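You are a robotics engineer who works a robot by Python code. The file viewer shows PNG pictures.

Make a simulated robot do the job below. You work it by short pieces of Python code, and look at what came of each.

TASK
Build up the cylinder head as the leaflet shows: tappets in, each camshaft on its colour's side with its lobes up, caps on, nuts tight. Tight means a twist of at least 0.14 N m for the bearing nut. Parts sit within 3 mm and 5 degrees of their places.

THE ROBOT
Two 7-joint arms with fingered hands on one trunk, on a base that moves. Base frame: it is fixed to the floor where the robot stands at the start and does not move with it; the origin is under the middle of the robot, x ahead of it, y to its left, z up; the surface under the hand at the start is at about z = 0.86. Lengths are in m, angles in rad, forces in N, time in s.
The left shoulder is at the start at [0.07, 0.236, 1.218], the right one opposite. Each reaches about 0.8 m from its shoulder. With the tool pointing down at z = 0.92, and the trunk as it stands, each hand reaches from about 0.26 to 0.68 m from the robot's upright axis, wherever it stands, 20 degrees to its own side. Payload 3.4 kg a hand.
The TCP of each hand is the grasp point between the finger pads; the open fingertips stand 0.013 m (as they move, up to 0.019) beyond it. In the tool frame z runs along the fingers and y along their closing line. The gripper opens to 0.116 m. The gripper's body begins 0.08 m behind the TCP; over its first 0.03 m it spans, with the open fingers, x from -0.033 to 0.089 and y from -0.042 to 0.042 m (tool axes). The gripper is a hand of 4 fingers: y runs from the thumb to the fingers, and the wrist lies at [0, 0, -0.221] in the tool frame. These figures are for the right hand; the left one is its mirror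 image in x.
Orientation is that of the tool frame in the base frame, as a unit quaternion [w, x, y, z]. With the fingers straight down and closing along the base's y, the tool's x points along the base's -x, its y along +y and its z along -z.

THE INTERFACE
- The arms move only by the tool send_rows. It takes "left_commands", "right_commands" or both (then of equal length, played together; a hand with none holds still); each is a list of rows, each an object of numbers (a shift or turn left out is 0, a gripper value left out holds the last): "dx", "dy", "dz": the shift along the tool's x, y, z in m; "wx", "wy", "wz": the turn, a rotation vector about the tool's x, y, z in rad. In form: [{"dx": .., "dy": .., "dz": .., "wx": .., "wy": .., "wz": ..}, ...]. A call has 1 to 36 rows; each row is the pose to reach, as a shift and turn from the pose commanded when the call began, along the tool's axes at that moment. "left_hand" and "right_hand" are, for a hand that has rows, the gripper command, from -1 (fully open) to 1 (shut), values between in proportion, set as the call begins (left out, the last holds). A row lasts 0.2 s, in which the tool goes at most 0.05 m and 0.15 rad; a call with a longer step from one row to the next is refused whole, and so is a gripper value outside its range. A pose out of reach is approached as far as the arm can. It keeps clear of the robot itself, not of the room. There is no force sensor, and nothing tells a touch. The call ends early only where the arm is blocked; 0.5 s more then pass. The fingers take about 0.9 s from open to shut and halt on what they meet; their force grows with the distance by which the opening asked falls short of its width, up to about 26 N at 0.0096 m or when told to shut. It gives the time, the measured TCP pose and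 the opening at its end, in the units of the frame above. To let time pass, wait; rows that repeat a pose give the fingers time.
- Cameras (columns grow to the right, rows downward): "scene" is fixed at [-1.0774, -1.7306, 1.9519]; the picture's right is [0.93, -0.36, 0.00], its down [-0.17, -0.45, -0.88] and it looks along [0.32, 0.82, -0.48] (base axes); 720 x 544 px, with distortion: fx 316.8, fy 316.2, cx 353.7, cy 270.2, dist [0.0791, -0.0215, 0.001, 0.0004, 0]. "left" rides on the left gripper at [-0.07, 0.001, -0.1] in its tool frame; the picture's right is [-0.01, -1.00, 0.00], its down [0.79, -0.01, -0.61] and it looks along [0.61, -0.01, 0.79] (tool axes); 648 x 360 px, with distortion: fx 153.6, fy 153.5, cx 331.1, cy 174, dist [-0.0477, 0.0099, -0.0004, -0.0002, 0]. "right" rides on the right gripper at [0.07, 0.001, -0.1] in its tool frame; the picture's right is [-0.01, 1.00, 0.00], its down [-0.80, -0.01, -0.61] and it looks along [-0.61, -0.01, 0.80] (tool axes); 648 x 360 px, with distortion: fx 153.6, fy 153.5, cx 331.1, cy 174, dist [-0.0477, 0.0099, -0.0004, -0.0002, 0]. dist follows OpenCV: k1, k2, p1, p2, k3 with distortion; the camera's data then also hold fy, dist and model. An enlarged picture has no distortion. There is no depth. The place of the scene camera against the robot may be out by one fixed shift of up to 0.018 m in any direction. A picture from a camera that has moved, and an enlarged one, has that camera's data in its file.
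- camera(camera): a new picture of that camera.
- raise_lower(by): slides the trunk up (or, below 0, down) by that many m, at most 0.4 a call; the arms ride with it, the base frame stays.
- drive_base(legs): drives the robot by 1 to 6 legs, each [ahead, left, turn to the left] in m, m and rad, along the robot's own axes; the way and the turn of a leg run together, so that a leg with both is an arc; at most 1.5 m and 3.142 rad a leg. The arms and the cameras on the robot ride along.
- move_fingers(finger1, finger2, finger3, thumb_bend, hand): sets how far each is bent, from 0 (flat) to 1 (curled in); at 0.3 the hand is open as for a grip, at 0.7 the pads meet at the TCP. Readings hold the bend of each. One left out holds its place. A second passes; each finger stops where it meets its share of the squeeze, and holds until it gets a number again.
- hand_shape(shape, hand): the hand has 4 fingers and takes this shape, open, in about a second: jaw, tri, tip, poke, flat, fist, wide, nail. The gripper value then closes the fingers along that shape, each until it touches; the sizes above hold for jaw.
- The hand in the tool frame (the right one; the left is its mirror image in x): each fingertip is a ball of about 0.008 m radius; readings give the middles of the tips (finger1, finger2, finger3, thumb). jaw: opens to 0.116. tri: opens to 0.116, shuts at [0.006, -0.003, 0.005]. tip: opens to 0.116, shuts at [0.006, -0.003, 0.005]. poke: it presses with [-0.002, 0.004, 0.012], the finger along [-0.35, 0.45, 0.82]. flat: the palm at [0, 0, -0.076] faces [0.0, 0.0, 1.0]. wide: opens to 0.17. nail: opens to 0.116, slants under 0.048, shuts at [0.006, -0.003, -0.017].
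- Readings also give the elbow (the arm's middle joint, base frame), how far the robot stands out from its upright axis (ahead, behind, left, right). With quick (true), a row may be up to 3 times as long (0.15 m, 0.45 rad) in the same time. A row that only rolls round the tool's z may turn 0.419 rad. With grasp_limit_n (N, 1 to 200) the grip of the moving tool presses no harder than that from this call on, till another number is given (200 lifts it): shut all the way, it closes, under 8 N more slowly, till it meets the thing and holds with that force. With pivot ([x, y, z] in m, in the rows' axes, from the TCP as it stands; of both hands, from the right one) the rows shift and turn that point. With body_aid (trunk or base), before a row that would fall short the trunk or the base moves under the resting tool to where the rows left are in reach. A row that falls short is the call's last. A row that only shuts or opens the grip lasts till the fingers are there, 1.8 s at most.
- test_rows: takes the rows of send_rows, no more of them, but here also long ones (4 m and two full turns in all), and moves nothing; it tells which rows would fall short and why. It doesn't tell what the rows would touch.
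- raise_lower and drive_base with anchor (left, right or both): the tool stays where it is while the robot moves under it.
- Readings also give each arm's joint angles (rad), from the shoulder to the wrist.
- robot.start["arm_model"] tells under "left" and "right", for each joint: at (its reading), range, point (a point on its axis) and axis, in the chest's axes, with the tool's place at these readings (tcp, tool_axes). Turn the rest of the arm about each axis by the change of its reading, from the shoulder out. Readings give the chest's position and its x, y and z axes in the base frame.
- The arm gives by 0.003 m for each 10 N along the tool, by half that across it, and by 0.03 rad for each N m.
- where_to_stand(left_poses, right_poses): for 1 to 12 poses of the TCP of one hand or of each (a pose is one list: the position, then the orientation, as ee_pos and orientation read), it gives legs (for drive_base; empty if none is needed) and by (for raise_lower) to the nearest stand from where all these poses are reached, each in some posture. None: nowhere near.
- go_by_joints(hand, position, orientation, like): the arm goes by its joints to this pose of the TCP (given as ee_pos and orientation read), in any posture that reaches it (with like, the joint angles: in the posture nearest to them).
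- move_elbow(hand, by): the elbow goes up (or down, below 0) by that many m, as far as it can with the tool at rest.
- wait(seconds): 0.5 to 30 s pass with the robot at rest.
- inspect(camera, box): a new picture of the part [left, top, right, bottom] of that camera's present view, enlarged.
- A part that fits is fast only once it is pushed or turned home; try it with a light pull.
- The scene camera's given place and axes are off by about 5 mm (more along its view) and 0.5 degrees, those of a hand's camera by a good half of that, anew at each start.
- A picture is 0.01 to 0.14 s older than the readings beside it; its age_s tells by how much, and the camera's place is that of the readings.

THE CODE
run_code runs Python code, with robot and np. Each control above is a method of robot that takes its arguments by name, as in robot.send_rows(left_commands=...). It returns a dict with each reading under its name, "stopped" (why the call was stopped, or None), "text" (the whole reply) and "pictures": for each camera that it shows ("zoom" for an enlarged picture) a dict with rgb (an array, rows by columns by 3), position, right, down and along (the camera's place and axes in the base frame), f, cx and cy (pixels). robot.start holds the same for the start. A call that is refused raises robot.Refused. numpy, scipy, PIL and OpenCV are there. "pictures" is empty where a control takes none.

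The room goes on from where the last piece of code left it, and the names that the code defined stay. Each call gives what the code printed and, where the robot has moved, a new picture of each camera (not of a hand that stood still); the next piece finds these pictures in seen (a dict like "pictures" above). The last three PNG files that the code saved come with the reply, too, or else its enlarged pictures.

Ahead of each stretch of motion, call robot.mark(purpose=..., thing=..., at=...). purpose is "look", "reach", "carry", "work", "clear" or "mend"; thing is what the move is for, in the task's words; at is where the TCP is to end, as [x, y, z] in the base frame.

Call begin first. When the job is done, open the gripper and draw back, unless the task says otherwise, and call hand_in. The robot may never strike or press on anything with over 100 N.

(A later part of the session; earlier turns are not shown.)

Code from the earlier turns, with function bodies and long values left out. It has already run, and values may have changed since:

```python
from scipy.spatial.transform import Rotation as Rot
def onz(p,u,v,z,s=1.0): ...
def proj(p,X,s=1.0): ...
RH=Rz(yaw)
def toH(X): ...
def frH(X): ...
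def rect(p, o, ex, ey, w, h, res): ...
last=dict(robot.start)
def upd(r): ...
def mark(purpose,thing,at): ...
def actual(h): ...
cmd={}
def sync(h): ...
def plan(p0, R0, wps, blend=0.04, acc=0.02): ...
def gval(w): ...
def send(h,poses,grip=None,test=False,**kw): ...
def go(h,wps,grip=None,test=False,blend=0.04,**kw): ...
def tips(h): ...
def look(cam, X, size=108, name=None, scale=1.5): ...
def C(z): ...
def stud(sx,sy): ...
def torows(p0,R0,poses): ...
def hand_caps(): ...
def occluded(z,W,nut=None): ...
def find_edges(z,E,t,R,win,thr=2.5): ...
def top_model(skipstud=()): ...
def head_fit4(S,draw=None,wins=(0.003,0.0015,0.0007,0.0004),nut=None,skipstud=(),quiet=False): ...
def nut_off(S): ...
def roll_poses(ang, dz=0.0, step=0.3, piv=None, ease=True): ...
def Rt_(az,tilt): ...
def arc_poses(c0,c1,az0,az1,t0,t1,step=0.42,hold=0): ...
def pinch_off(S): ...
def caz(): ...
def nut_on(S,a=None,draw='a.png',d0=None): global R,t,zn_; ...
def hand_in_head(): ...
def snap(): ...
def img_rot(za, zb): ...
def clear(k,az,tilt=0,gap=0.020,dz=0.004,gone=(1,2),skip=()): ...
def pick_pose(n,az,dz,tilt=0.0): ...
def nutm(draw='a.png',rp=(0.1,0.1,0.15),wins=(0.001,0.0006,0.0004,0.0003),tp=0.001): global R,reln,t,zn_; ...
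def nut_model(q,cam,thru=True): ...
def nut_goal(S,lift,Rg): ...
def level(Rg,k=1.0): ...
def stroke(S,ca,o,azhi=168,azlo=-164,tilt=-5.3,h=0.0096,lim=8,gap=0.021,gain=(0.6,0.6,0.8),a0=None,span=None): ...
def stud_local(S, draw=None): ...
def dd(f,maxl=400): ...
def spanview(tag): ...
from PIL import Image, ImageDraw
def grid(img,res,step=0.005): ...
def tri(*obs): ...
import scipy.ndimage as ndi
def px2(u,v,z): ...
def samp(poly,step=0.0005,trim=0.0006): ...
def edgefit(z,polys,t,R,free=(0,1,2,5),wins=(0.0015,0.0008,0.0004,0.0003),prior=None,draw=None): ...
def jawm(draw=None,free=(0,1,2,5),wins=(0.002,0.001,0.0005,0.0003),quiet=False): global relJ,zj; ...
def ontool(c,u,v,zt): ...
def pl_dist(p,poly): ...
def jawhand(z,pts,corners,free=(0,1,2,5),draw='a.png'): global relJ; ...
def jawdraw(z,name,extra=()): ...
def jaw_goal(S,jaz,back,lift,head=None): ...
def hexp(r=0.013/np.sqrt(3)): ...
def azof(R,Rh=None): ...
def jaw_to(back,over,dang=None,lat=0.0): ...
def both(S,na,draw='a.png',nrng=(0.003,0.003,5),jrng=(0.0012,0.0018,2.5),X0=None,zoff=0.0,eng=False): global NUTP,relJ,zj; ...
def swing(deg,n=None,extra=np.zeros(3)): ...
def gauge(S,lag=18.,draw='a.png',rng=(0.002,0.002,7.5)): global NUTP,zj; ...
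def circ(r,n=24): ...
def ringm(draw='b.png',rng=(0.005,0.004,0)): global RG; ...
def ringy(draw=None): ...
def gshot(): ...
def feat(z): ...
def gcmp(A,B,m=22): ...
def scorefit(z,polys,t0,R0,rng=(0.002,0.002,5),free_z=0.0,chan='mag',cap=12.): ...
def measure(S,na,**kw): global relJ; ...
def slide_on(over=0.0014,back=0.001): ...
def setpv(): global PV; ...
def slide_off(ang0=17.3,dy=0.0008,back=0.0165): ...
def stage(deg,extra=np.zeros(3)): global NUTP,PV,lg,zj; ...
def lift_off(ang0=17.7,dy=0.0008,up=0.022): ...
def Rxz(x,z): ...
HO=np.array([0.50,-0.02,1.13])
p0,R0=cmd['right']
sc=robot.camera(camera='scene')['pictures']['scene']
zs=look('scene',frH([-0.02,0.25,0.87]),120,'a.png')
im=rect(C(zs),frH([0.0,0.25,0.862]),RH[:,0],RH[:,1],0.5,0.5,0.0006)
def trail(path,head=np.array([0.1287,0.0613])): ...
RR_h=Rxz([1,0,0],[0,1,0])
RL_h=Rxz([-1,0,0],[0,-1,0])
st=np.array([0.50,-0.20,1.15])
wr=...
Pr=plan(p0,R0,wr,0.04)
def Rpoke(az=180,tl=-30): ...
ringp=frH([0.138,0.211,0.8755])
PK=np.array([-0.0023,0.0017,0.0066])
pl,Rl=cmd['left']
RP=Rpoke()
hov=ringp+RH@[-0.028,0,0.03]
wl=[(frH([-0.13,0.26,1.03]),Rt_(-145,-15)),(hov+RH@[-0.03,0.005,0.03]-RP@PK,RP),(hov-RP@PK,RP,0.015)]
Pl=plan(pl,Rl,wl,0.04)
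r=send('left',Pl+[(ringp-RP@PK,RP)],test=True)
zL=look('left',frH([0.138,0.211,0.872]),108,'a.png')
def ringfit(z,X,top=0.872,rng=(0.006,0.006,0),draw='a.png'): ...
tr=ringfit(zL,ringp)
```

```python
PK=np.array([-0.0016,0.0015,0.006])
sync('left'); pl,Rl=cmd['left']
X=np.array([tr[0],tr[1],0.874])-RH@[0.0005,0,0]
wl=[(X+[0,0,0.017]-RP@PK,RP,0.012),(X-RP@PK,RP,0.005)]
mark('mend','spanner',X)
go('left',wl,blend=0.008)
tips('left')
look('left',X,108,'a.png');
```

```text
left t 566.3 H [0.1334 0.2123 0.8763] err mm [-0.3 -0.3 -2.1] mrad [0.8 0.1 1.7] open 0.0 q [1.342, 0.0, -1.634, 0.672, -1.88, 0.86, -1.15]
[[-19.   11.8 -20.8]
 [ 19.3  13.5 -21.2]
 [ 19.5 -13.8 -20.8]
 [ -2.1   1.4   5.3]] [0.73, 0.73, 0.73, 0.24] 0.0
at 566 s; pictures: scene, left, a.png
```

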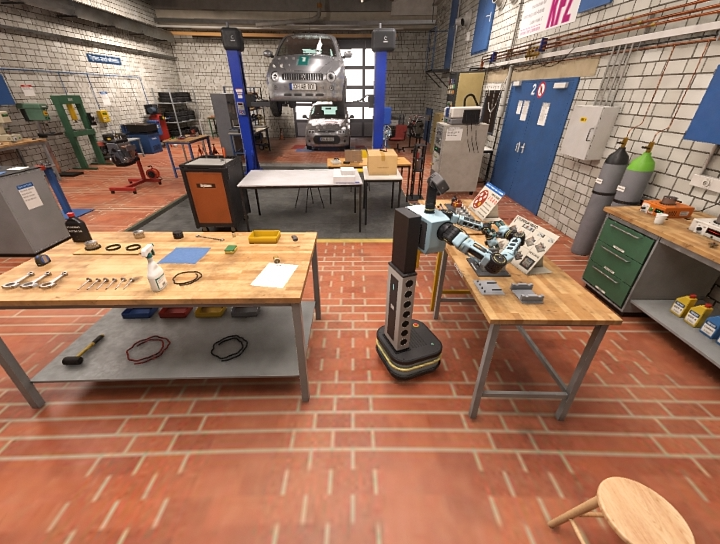

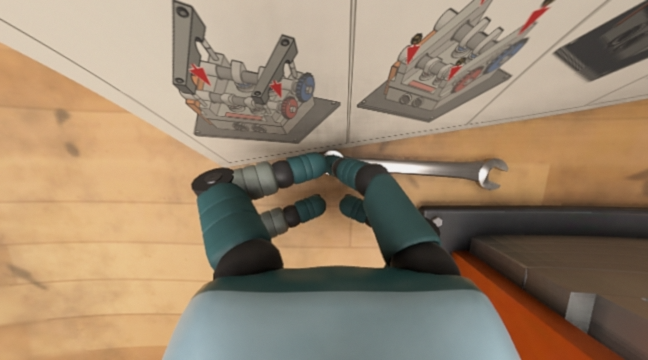

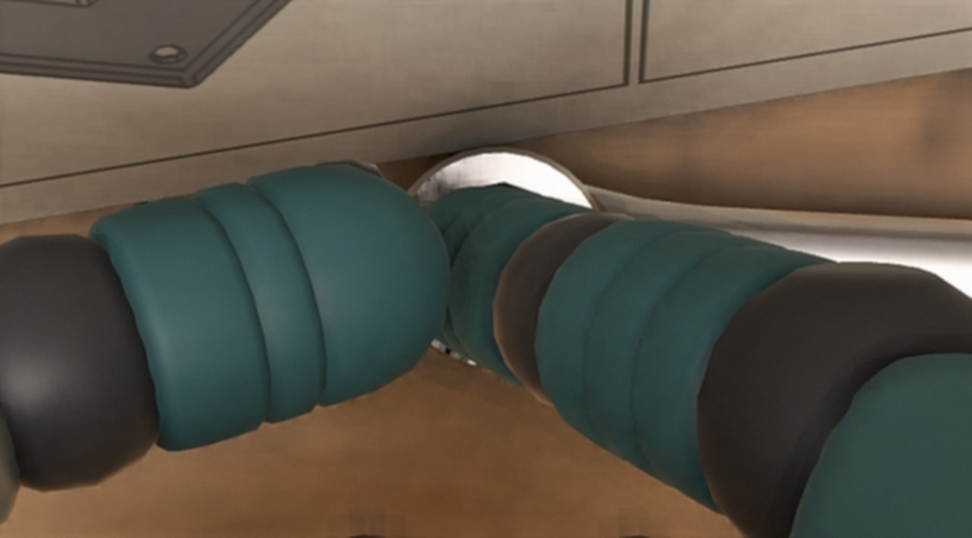

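```python
zd=0.8742
wl=[(frH([0.112,0.268,zd])-RP@PK,RP,0.018),(frH([0.03,0.292,zd])-RP@PK,RP,0.022),(frH([-0.05,0.292,zd])-RP@PK,RP,0.022)]
pl,Rl=cmd['left']; Pl=plan(pl,Rl,wl,0.03,0.008)
r=send('left',Pl,test=True); assert 'every row' in r['text']
mark('mend','spanner',wl[-1][0])
send('left',Pl)
tips('left')
```

```text
14 every row is in reach
left fingertips at the last pose, as now bent (base frame): [[0.569, 0.057, 0.905], [0.539, 0.069, 0.886], [0.529, 0.045, 0.886], [0.564, 0.047, 0.874]]
left t 569.6 H [-0.055   0.2911  0.8769] err mm [-0.6  0.6 -1.7] mrad [ 0.7 -2.6  1.7] open 0.0 q [1.384, 0.845, -1.754, 1.866, -2.206, 0.923, -0.688]
[[-19.   11.8 -20.8]
 [ 19.3  13.5 -21.2]
 [ 19.5 -13.8 -20.8]
 [ -1.1  -0.6   5.8]] [0.73, 0.73, 0.73, 0.3] 0.0
at 570 s; pictures: scene, left
```

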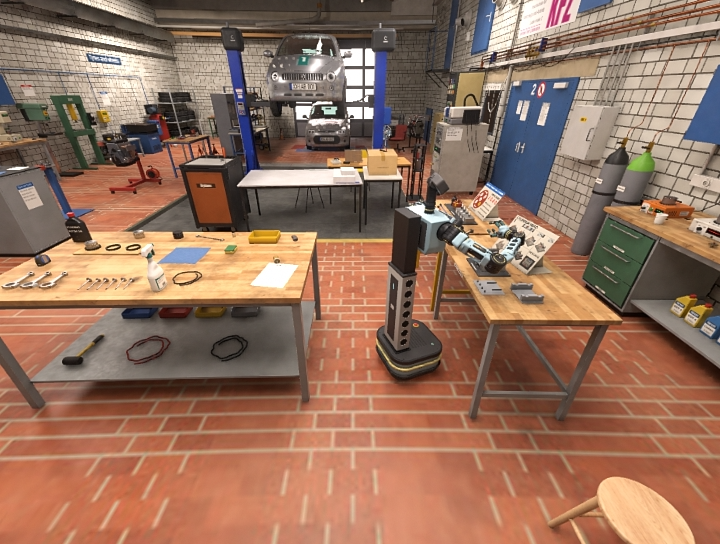

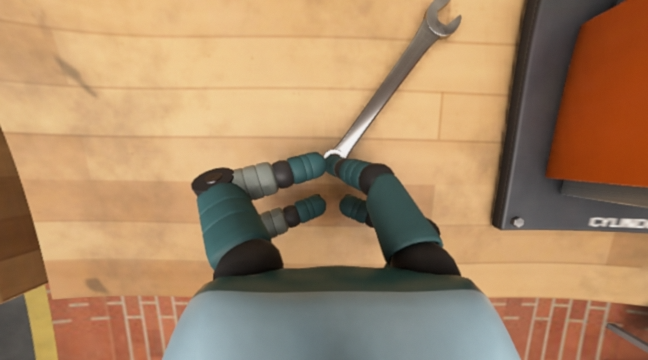

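```python
full=robot.camera(camera='left')['pictures']['left']; full['cam']='left'
jw=toH(onz(C(full),438,22,0.866)); pos,Rt=actual('left'); rg=toH(pos+Rt@PK)
print(jw,rg,np.linalg.norm((jw-rg)[:2]))
u=(rg-jw)[:2]; u/=np.linalg.norm(u); AZL=np.degrees(np.arctan2(u[1],u[0])); print(AZL)
sync('left'); pl,Rl=cmd['left']
pk=frH([*(rg[:2]-0.019*u),0.915]); Rk=Rt_(AZL,0)
wl=[(pl+[0,0,0.025],Rl,0.012),(pk,Rk,0.03,0.12)]
Pl=plan(pl,Rl,wl,0.012,0.012)
r=send('left',Pl+[(pk-[0,0,0.042],Rk)],test=True); assert 'every row' in r['text']
mark('mend','spanner',pk)
send('left',Pl)
upd(robot.hand_shape(shape='jaw',hand='left'))
zL=look('left',frH([rg[0],rg[1],0.872]),108,'a.png')
tr=ringfit(zL,frH(rg),draw='a.png')
zL2=look('left',frH([jw[0],jw[1],0.868]),108,'b.png')
```

```text
[0.0663 0.2073 0.866 ] [-0.0506  0.2926  0.8725] 0.1447144846455807
143.9023771415399
13 every row is in reach
left fingertips at the last pose, as now bent (base frame): [[0.594, 0.022, 0.895], [0.575, 0.054, 0.895], [0.553, 0.04, 0.895], [0.575, 0.031, 0.868]]
left t 572.7 H [-0.0356  0.2796  0.9159] err mm [-0.3 -1.8  0.9] mrad [-6.6  2.8 -0.8] open 0.0 q [1.532, 0.443, -1.709, 1.267, -1.553, 1.41, -1.745]
ring H [-48.  288.1 872. ] 2.37
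at 574 s; pictures: scene, left, a.png, b.png
```

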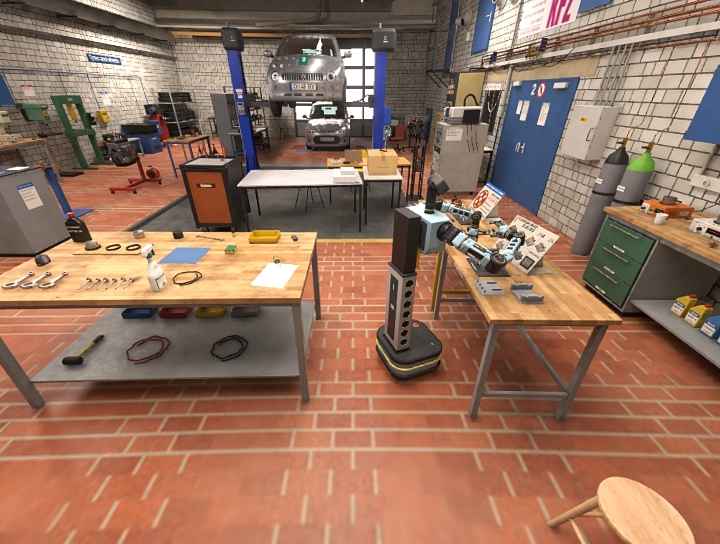

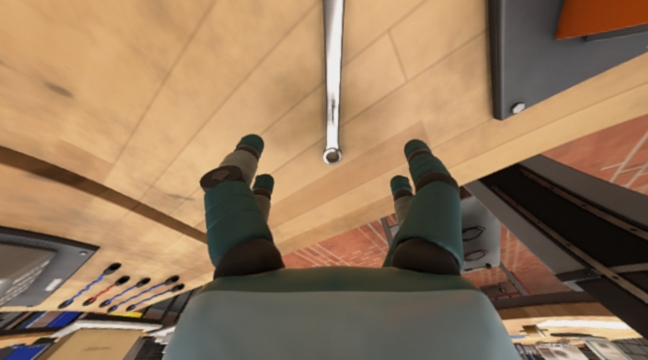

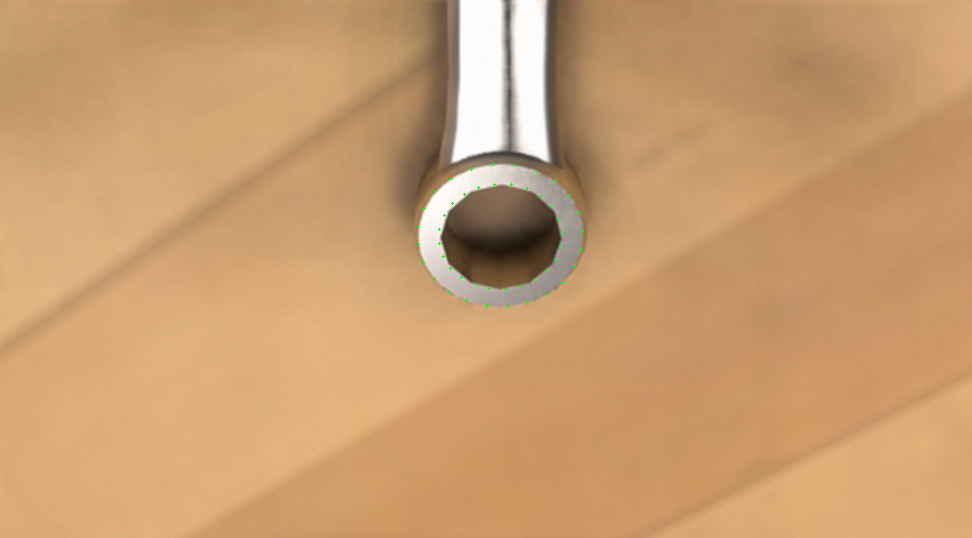

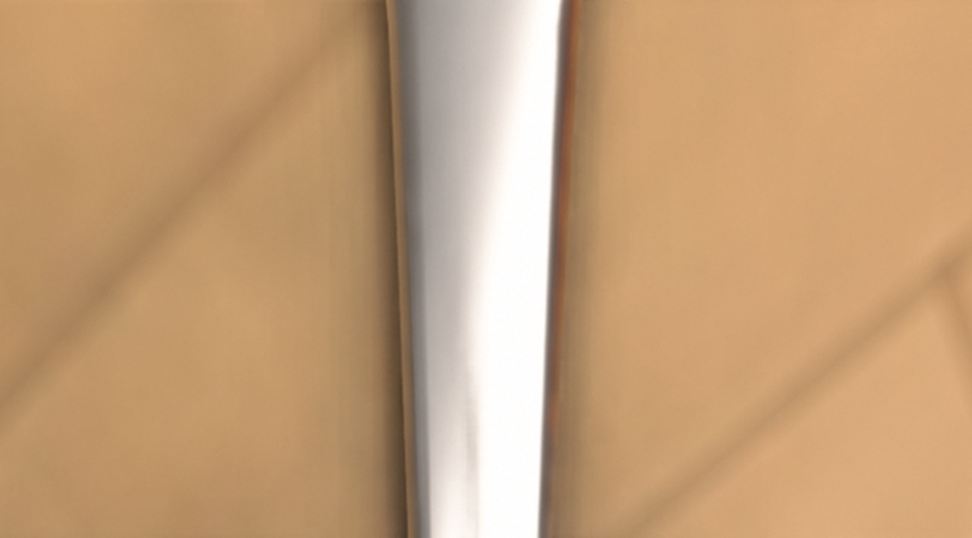

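```python
far=toH(onz(C(zL2),485,5,0.866,1.5)); rg=toH(tr)
u=(rg-far)[:2]; u/=np.linalg.norm(u); AZL=np.degrees(np.arctan2(u[1],u[0])); print(far,AZL)
sync('left'); pl,Rl=cmd['left']
pk=frH([*(rg[:2]-0.019*u),0.8738]); Rk=Rt_(AZL,0)
mark('mend','spanner',pk)
go('left',[(pk+[0,0,0.012],Rk,0.012),(pk,Rk,0.005)],grip=gval(0.034),blend=0.005,grasp_limit_n=15)
tips('left')
pos,Rt=actual('left')
zL=look('left',pos,130,'b.png')
tr=ringfit(zL,tr,draw='a.png',rng=(0.004,0.004,0)); print(Rt.T@(tr-pos)*1000)
```

```text
[0.05   0.2185 0.866 ] 144.58450406007591
left t 575.5 H [-0.0334  0.2789  0.8739] err mm [-0.9  1.8  0.1] mrad [ 5.3  5.7 -2.9] open 0.0327 q [1.461, 0.394, -1.738, 1.194, -1.593, 1.342, -1.752]
[[-19.   21.5   3.4]
 [ 18.8  20.3   2.8]
 [ 19.1 -21.2   3. ]
 [-17.7 -22.1   3.1]] [0.62, 0.62, 0.61, 0.59] 0.0327
ring H [-49.7 289.3 872. ] 1.9
[19.3012 -1.0785  2.0924]
at 575 s; pictures: scene, left, b.png, a.png
```

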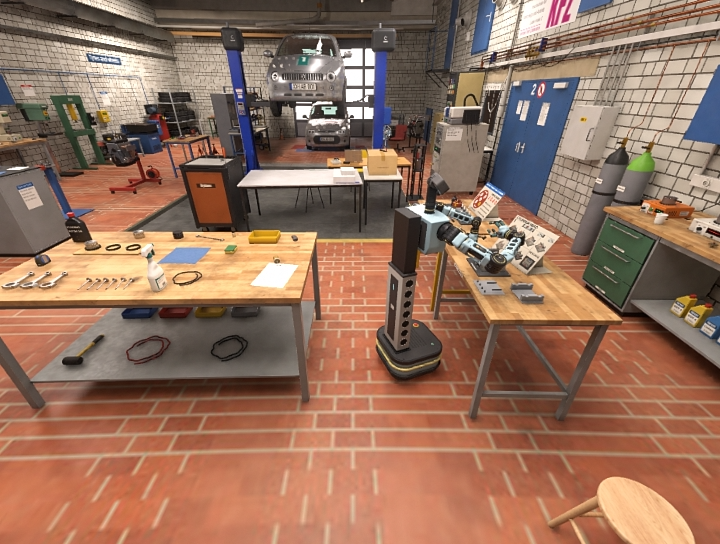

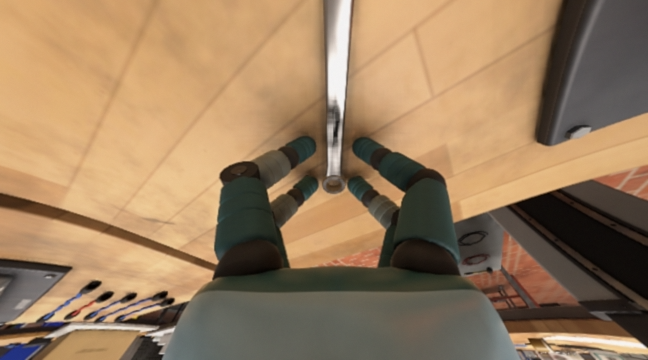

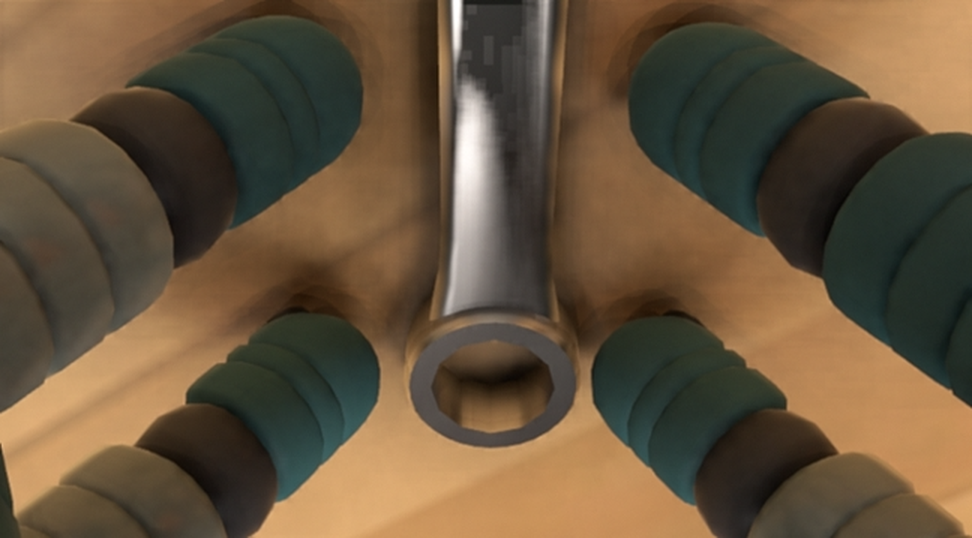

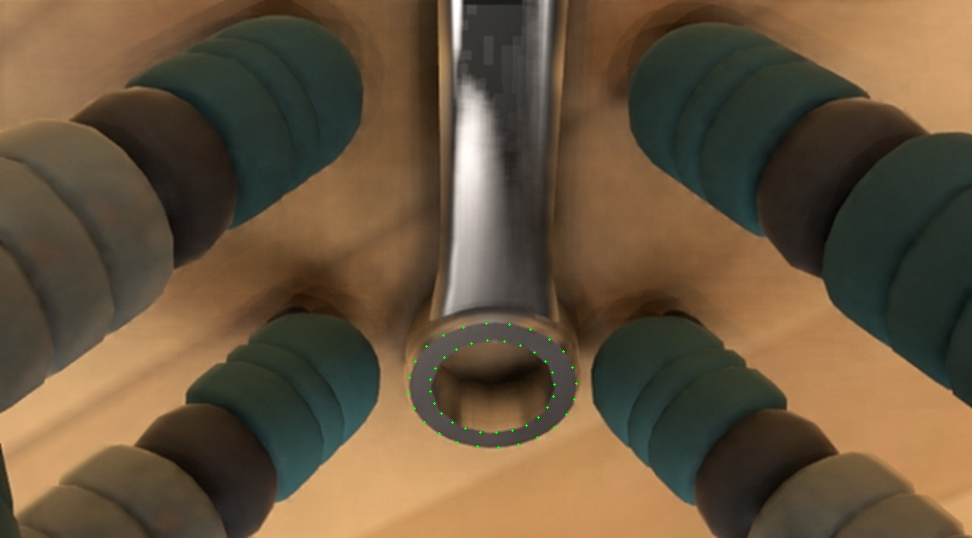

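```python
pl,Rl=cmd['left']
mark('mend','spanner',pl)
send('left',[(pl,Rl)],grip=1.0,grasp_limit_n=15)
tips('left')
send('left',[(pl+[0,0,z],Rl) for z in (0.002,0.006,0.012,0.02,0.027,0.03)])
tips('left')
pos,Rt=actual('left')
zL=look('left',pos,130,'b.png')
zs=look('scene',pos+Rt@[-0.06,0,0],100,'c.png')
```

```text
left t 576.3 H [-0.0327  0.2799  0.8739] err mm [-0.2  2.8  0.1] mrad [ 3.8  5.1 -5.5] open 0.0138 q [1.461, 0.396, -1.738, 1.196, -1.592, 1.342, -1.752]
[[-19.   14.9   5.2]
 [ 19.   15.8   5.5]
 [ 19.5 -16.5   5.1]
 [-17.  -14.9   4.4]] [0.65, 0.64, 0.64, 0.65] 0.0138
left t 578.2 H [-0.0335  0.2787  0.9032] err mm [-1.   1.6 -0.6] mrad [ 5.3  4.  -1. ] open 0.0001 q [1.522, 0.41, -1.745, 1.232, -1.553, 1.379, -1.738]
[[-18.6   5.2   5. ]
 [ 19.3   4.6   3.7]
 [ 19.2  -5.1   4.6]
 [-18.4  -5.7   4.1]] [0.71, 0.71, 0.71, 0.7] 0.0001
at 578 s; pictures: scene, left, b.png, c.png
```

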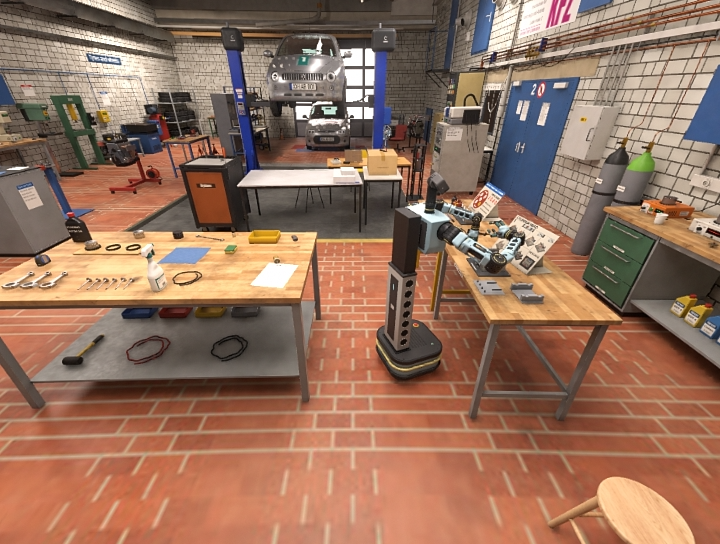

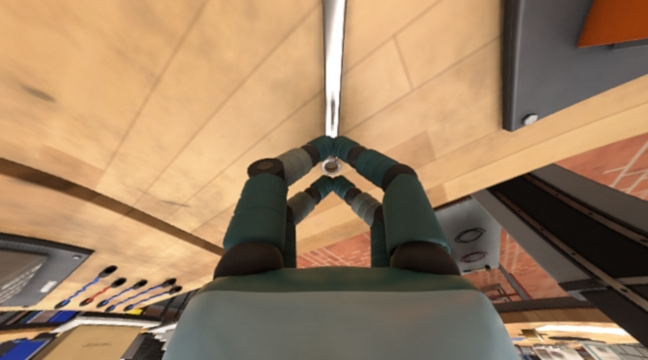

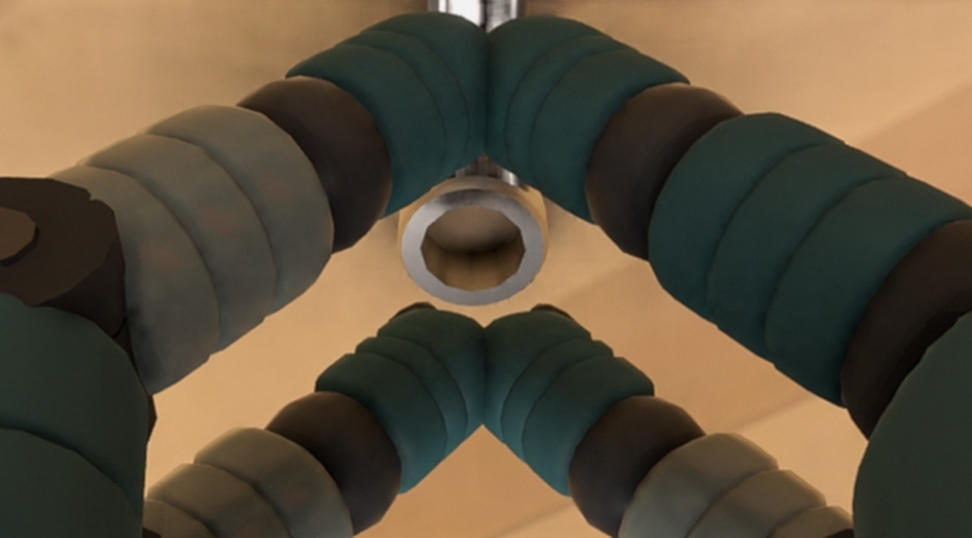

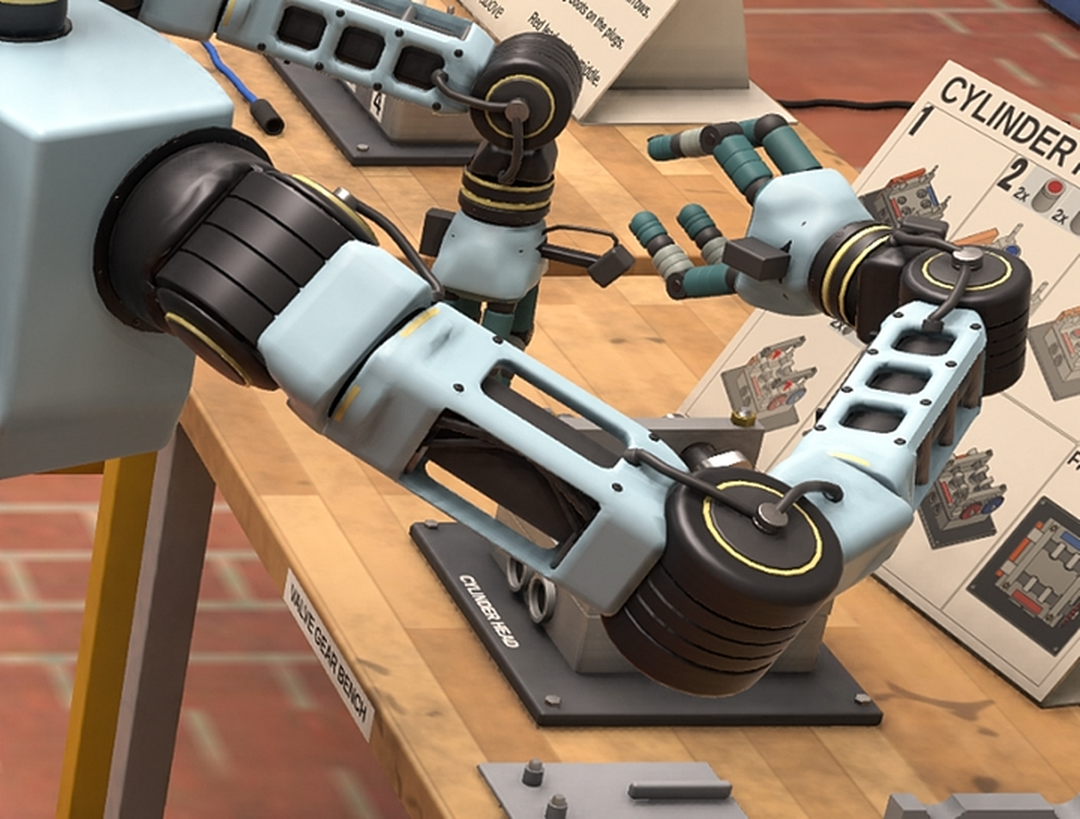

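```python
pos,Rt=actual('left')
zL=look('left',tr,108); tr=ringfit(zL,tr,draw='c.png')
zL2=look('left',pos+Rt@[-0.09,0,0.037],108,'b.png')
c=C(zL2); g=ndi.gaussian_filter(zL2['rgb'].astype(float),(2,1,0))
row=g[20:40].mean(0); wood=(row[:,0]-row[:,2])/(row.sum(1)+1); xs=np.where(wood<0.06)[0]; print(xs.min(),xs.max())
far=toH(onz(c,(xs.min()+xs.max())/2,30,0.867)); rg=toH(tr)
u=(rg-far)[:2]; u/=np.linalg.norm(u); AZL=np.degrees(np.arctan2(u[1],u[0])); print(far,AZL)
assert abs(AZL-144.5)<3
sync('left'); pl,Rl=cmd['left']
pk=frH([*(rg[:2]-0.019*u),0.8762]); Rk=Rt_(AZL,0)
mark('mend','spanner',pk)
P=[(pl+(pk-pl)*f,Rk) for f in (0.02,0.1,0.3,0.55,0.78,0.93,1.0)]
send('left',P,grip=gval(0.032),grasp_limit_n=200)
tips('left')
pos,Rt=actual('left')
zL=look('left',pos,130)
tr=ringfit(zL,tr,draw='a.png',rng=(0.004,0.004,0)); print(Rt.T@(tr-pos)*1000)
```

```text
ring H [-48.8 291.2 872. ] 1.84
256 371
[0.0486 0.2219 0.867 ] 144.54639225577262
left t 580.1 H [-0.0312  0.2796  0.8754] err mm [ 2.1 -0.6 -0.8] mrad [-1.6 -0.2 -3.6] open 0.0313 q [1.473, 0.403, -1.756, 1.203, -1.574, 1.325, -1.754]
[[-18.2  24.5   4.3]
 [ 18.7  23.4   4.9]
 [ 18.8 -24.1   5. ]
 [-18.4 -23.9   4.9]] [0.59, 0.59, 0.59, 0.59] 0.0313
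ring H [-45.9 289.8 872. ] 1.84
[17.895  -0.2995  3.3999]
at 580 s; pictures: scene, left, c.png, b.png, a.png
```

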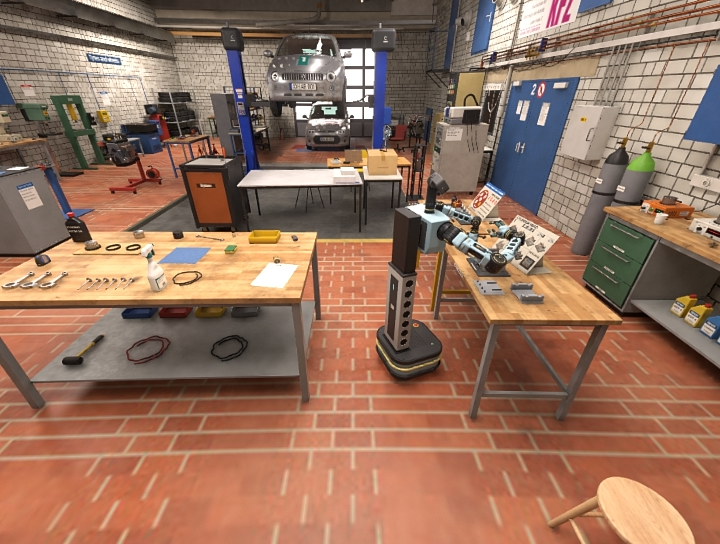

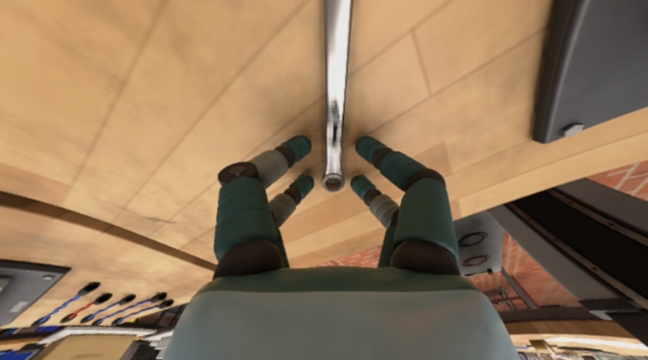

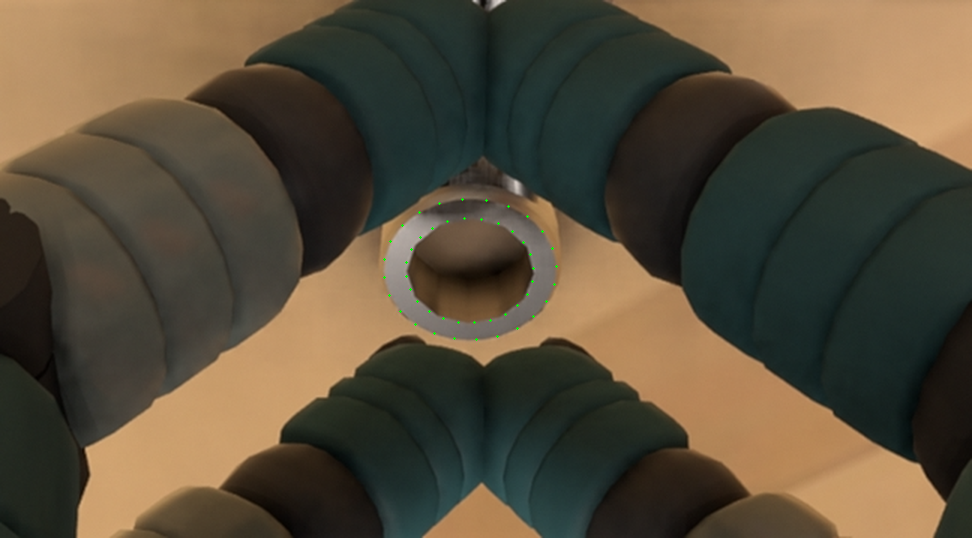

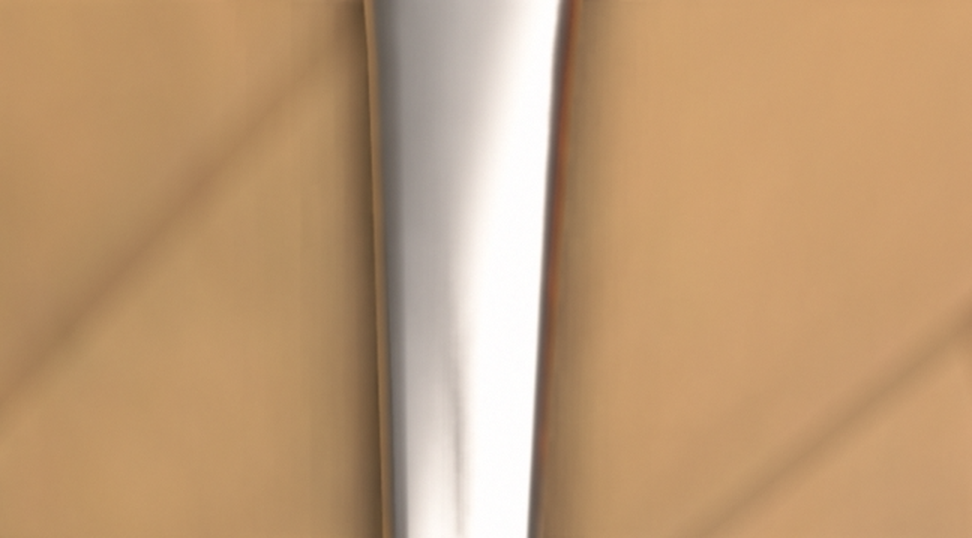

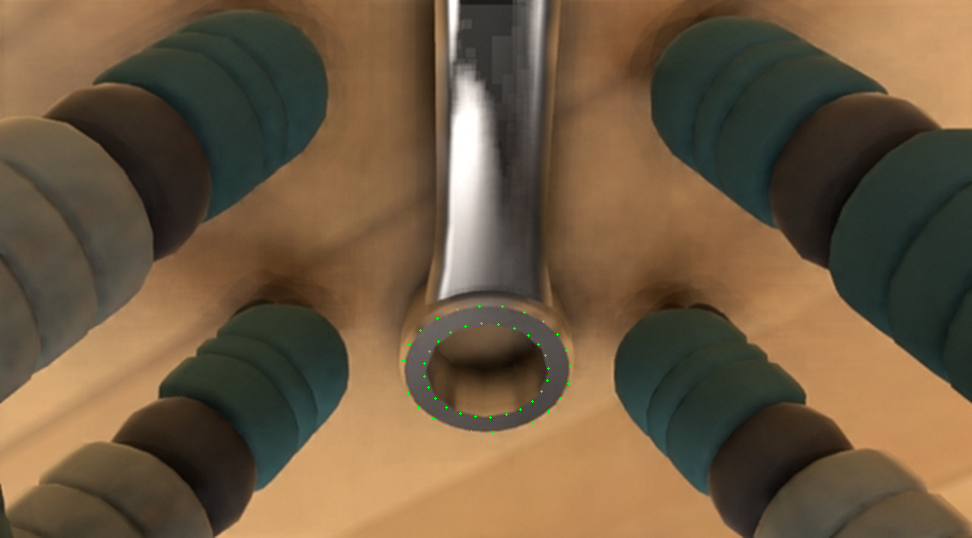

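```python
pl,Rl=cmd['left']
mark('mend','spanner',pl)
send('left',[(pl-[0,0,0.0005],Rl),(pl-[0,0,0.001],Rl),(pl-[0,0,0.0012],Rl),(pl-[0,0,0.0012],Rl),(pl-[0,0,0.0012],Rl)],grip=1.0,grasp_limit_n=200)
tips('left')
pos,Rt=actual('left')
zL=look('left',pos,130,'b.png')
```

```text
left t 582.5 H [-0.0326  0.2792  0.8768] err mm [ 0.7 -1.   1.8] mrad [ 1.5  1.6 -2.7] open 0.0044 q [1.475, 0.396, -1.756, 1.196, -1.574, 1.33, -1.756]
[[-20.1   6.5   4.2]
 [ 19.1   9.1   1.3]
 [ 19.1  -8.4   2.7]
 [-17.9  -5.5   3.7]] [0.71, 0.7, 0.7, 0.73] 0.0044
at 583 s; pictures: scene, left, b.png
```

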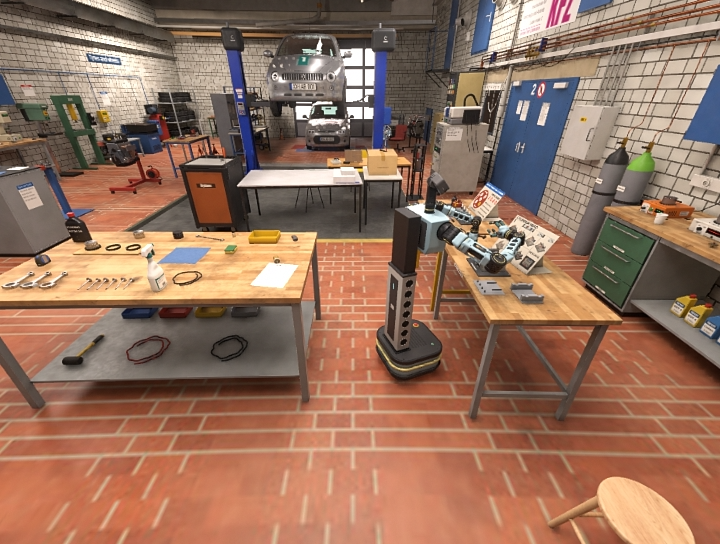

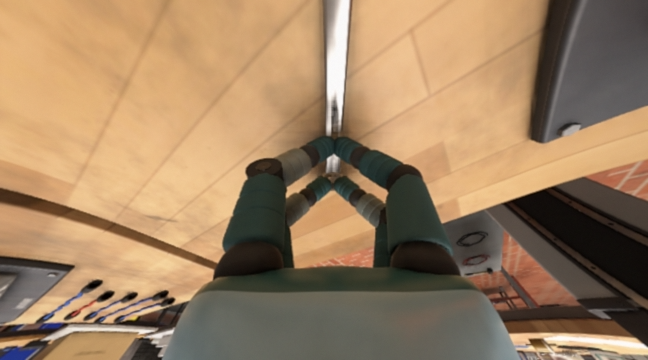

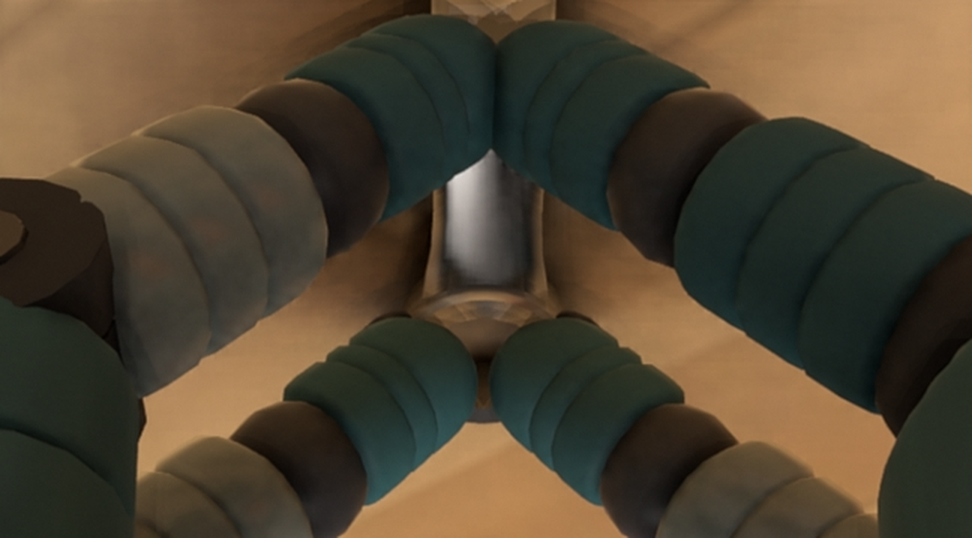

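```python
sync('left'); pl,Rl=cmd['left']
rg=toH(tr)
hv=frH([*(rg[:2]-0.068*u),0.895])
mark('mend','spanner',hv)
go('left',[(pl+[0,0,0.014],Rl,0.01),(hv,Rk,0.03)],blend=0.01)
upd(robot.hand_shape(shape='nail',hand='left'))
tips('left')
pos,Rt=actual('left')
zL=look('left',tr,108); tr=ringfit(zL,tr,top=0.8707,draw='a.png')
zL2=look('left',pos+Rt@[-0.08,0,0.029],130,'b.png')
```

```text
left t 584.1 H [0.0098 0.2514 0.8948] err mm [ 0.3  1.  -0.2] mrad [-2.3 -1.9  7.4] open 0.0043 q [1.48, 0.188, -1.721, 0.913, -1.539, 1.377, -1.824]
[[-18.7  59.3   7.9]
 [ 18.9  58.8   7.8]
 [ 19.2 -58.8   6.7]
 [-17.5 -63.5   6.1]] [0.35, 0.35, 0.35, 0.3] 0.1151
ring H [-50.7 283.3 870.7] 0.12
at 585 s; pictures: scene, left, a.png, b.png
```

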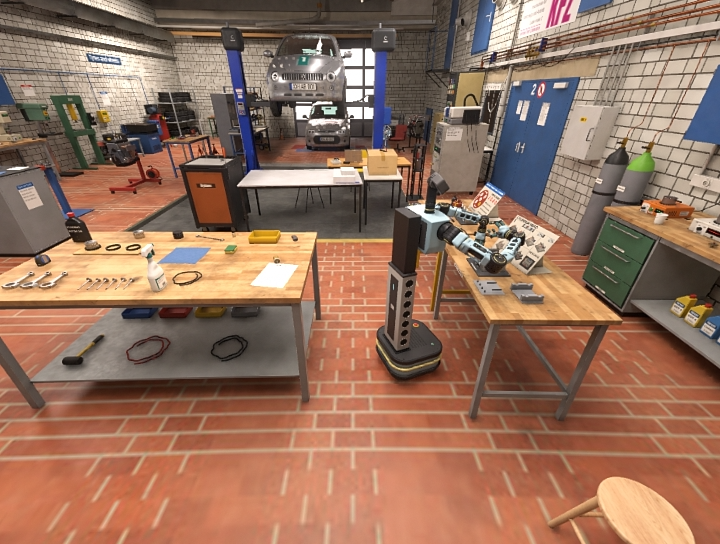

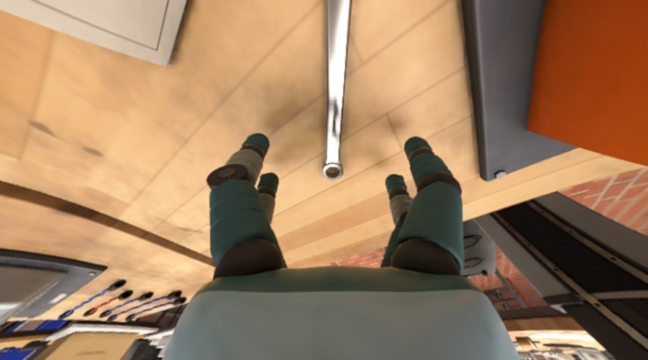

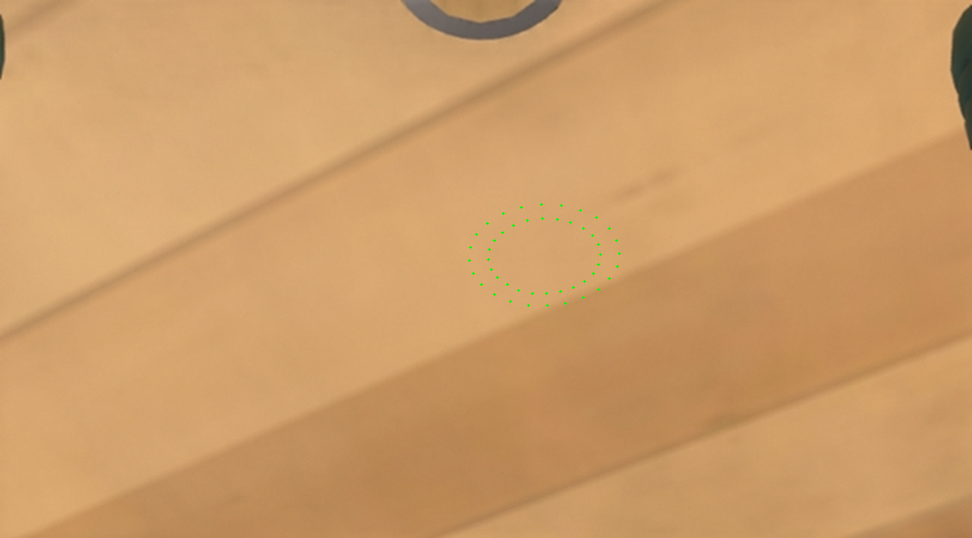

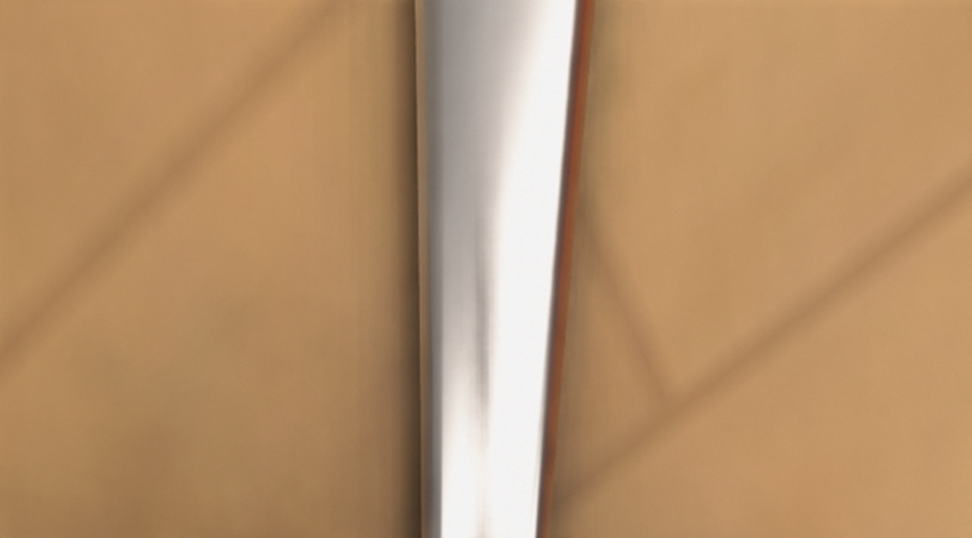

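```python
full=robot.camera(camera='left')['pictures']['left']; full['cam']='left'
X=onz(C(full),332,172,0.8707)
zL=look('left',X,108); tr=ringfit(zL,X,top=0.8707,draw='a.png')
far=toH(onz(C(zL2),503,5,0.866,1.5)); rg=toH(tr)
u=(rg-far)[:2]; u/=np.linalg.norm(u); AZL=np.degrees(np.arctan2(u[1],u[0])); print(far,AZL,'jaw',rg[:2]-0.153*u,'grip',rg[:2]-0.068*u)
pk=frH([*(rg[:2]-0.068*u),0.853])
r=send('left',[(pk,Rt_(AZL,0))],test=True)
print(np.linalg.norm((pk-np.array([0.091,0.142,0]))[:2]))
```

```text
ring H [ -5.9 263.4 870.7] 1.78
[0.0896 0.1953 0.866 ] 144.50519932962928 jaw [0.1186 0.1746] grip [0.0494 0.2239]
1 left hand would fall short: row 1 (row 1: the arm is stretched; short by 0.015 m and 0.0 rad; the last pose is in reach with the trunk moved by -0.1 m; with body_aid the robot looks for a place from which the rows are in reach)
left fingertips at the last pose, as now bent (base frame): [[0.694, -0.035, 0.846], [0.673, -0.003, 0.845], [0.574, -0.069, 0.845], [0.591, -0.102, 0.846]]
0.5754255352235151
at 585 s; pictures: scene, a.png
```

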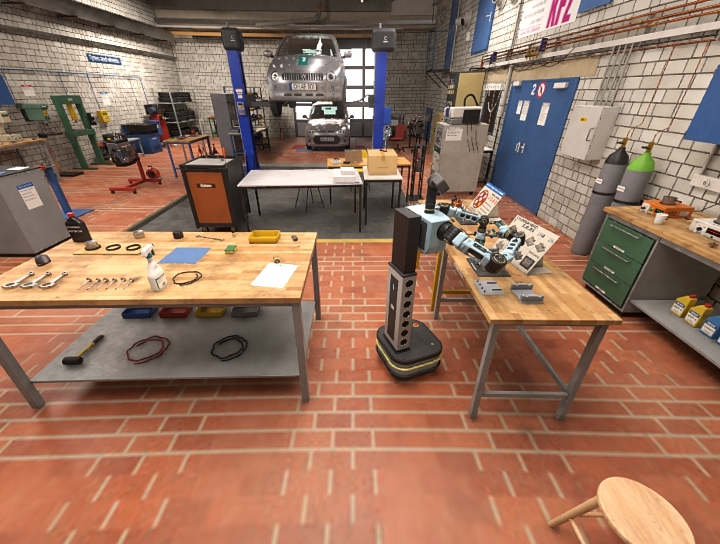

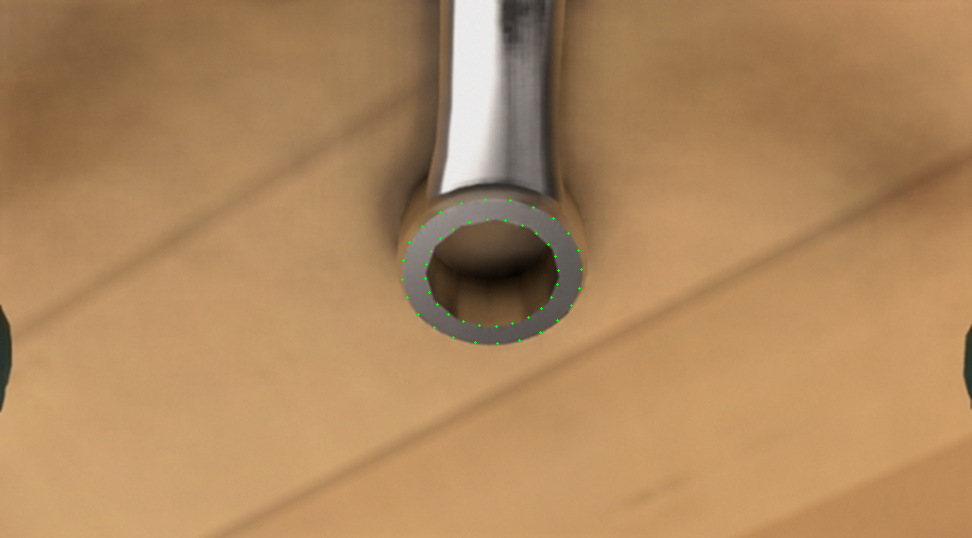

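```python
mark('mend','spanner',pk)
r=upd(robot.drive_base(legs=[[0.05,0,0]])); print(r['stopped'],last['robot x, y, heading'])
sync('left'); sync('right')
pl,Rl=cmd['left']; Rk=Rt_(AZL,0)
hv=frH([*(rg[:2]-0.068*u),0.872])
r=send('left',[(hv,Rk),(pk,Rk)],test=True); assert 'every row' in r['text']
P=[(pl+(hv-pl)*np.array([f,f,g_]),Rk) for f,g_ in ((0.1,0),(0.3,0),(0.55,0),(0.8,0.1),(0.95,0.4),(1,0.8),(1,1))]
send('left',P,grip=gval(0.024),grasp_limit_n=5)
tips('left')
pos,Rt=actual('left')
zL=look('left',tr,108); tr=ringfit(zL,tr,top=0.8707,draw='a.png',rng=(0.008,0.008,0)); print(Rt.T@(tr-pos)*1000)
zL2=look('left',pos+Rt@[-0.075,0,0.005],130,'b.png')
```

```text
None [0.0638, -0.0953, 0.006]
2 every row is in reach
left fingertips at the last pose, as now bent (base frame): [[0.698, -0.031, 0.849], [0.677, 0.001, 0.849], [0.567, -0.072, 0.849], [0.587, -0.102, 0.849]]
left t 588.9 H [0.0481 0.2235 0.8734] err mm [-1.4 -0.4  1.4] mrad [-2.8 -0.6 -1.6] open 0.0258 q [1.445, 0.131, -1.742, 0.96, -1.567, 1.342, -1.723]
[[-18.7  18.8 -17.8]
 [ 19.1  20.4 -17.5]
 [ 19.5 -20.6 -18. ]
 [-18.1 -19.9 -18. ]] [0.67, 0.66, 0.67, 0.48] 0.0258
ring H [ -7.4 261.8 870.7] 2.05
[67.3394 -1.1287  2.5292]
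at 589 s; pictures: scene, right, left, a.png, b.png
```

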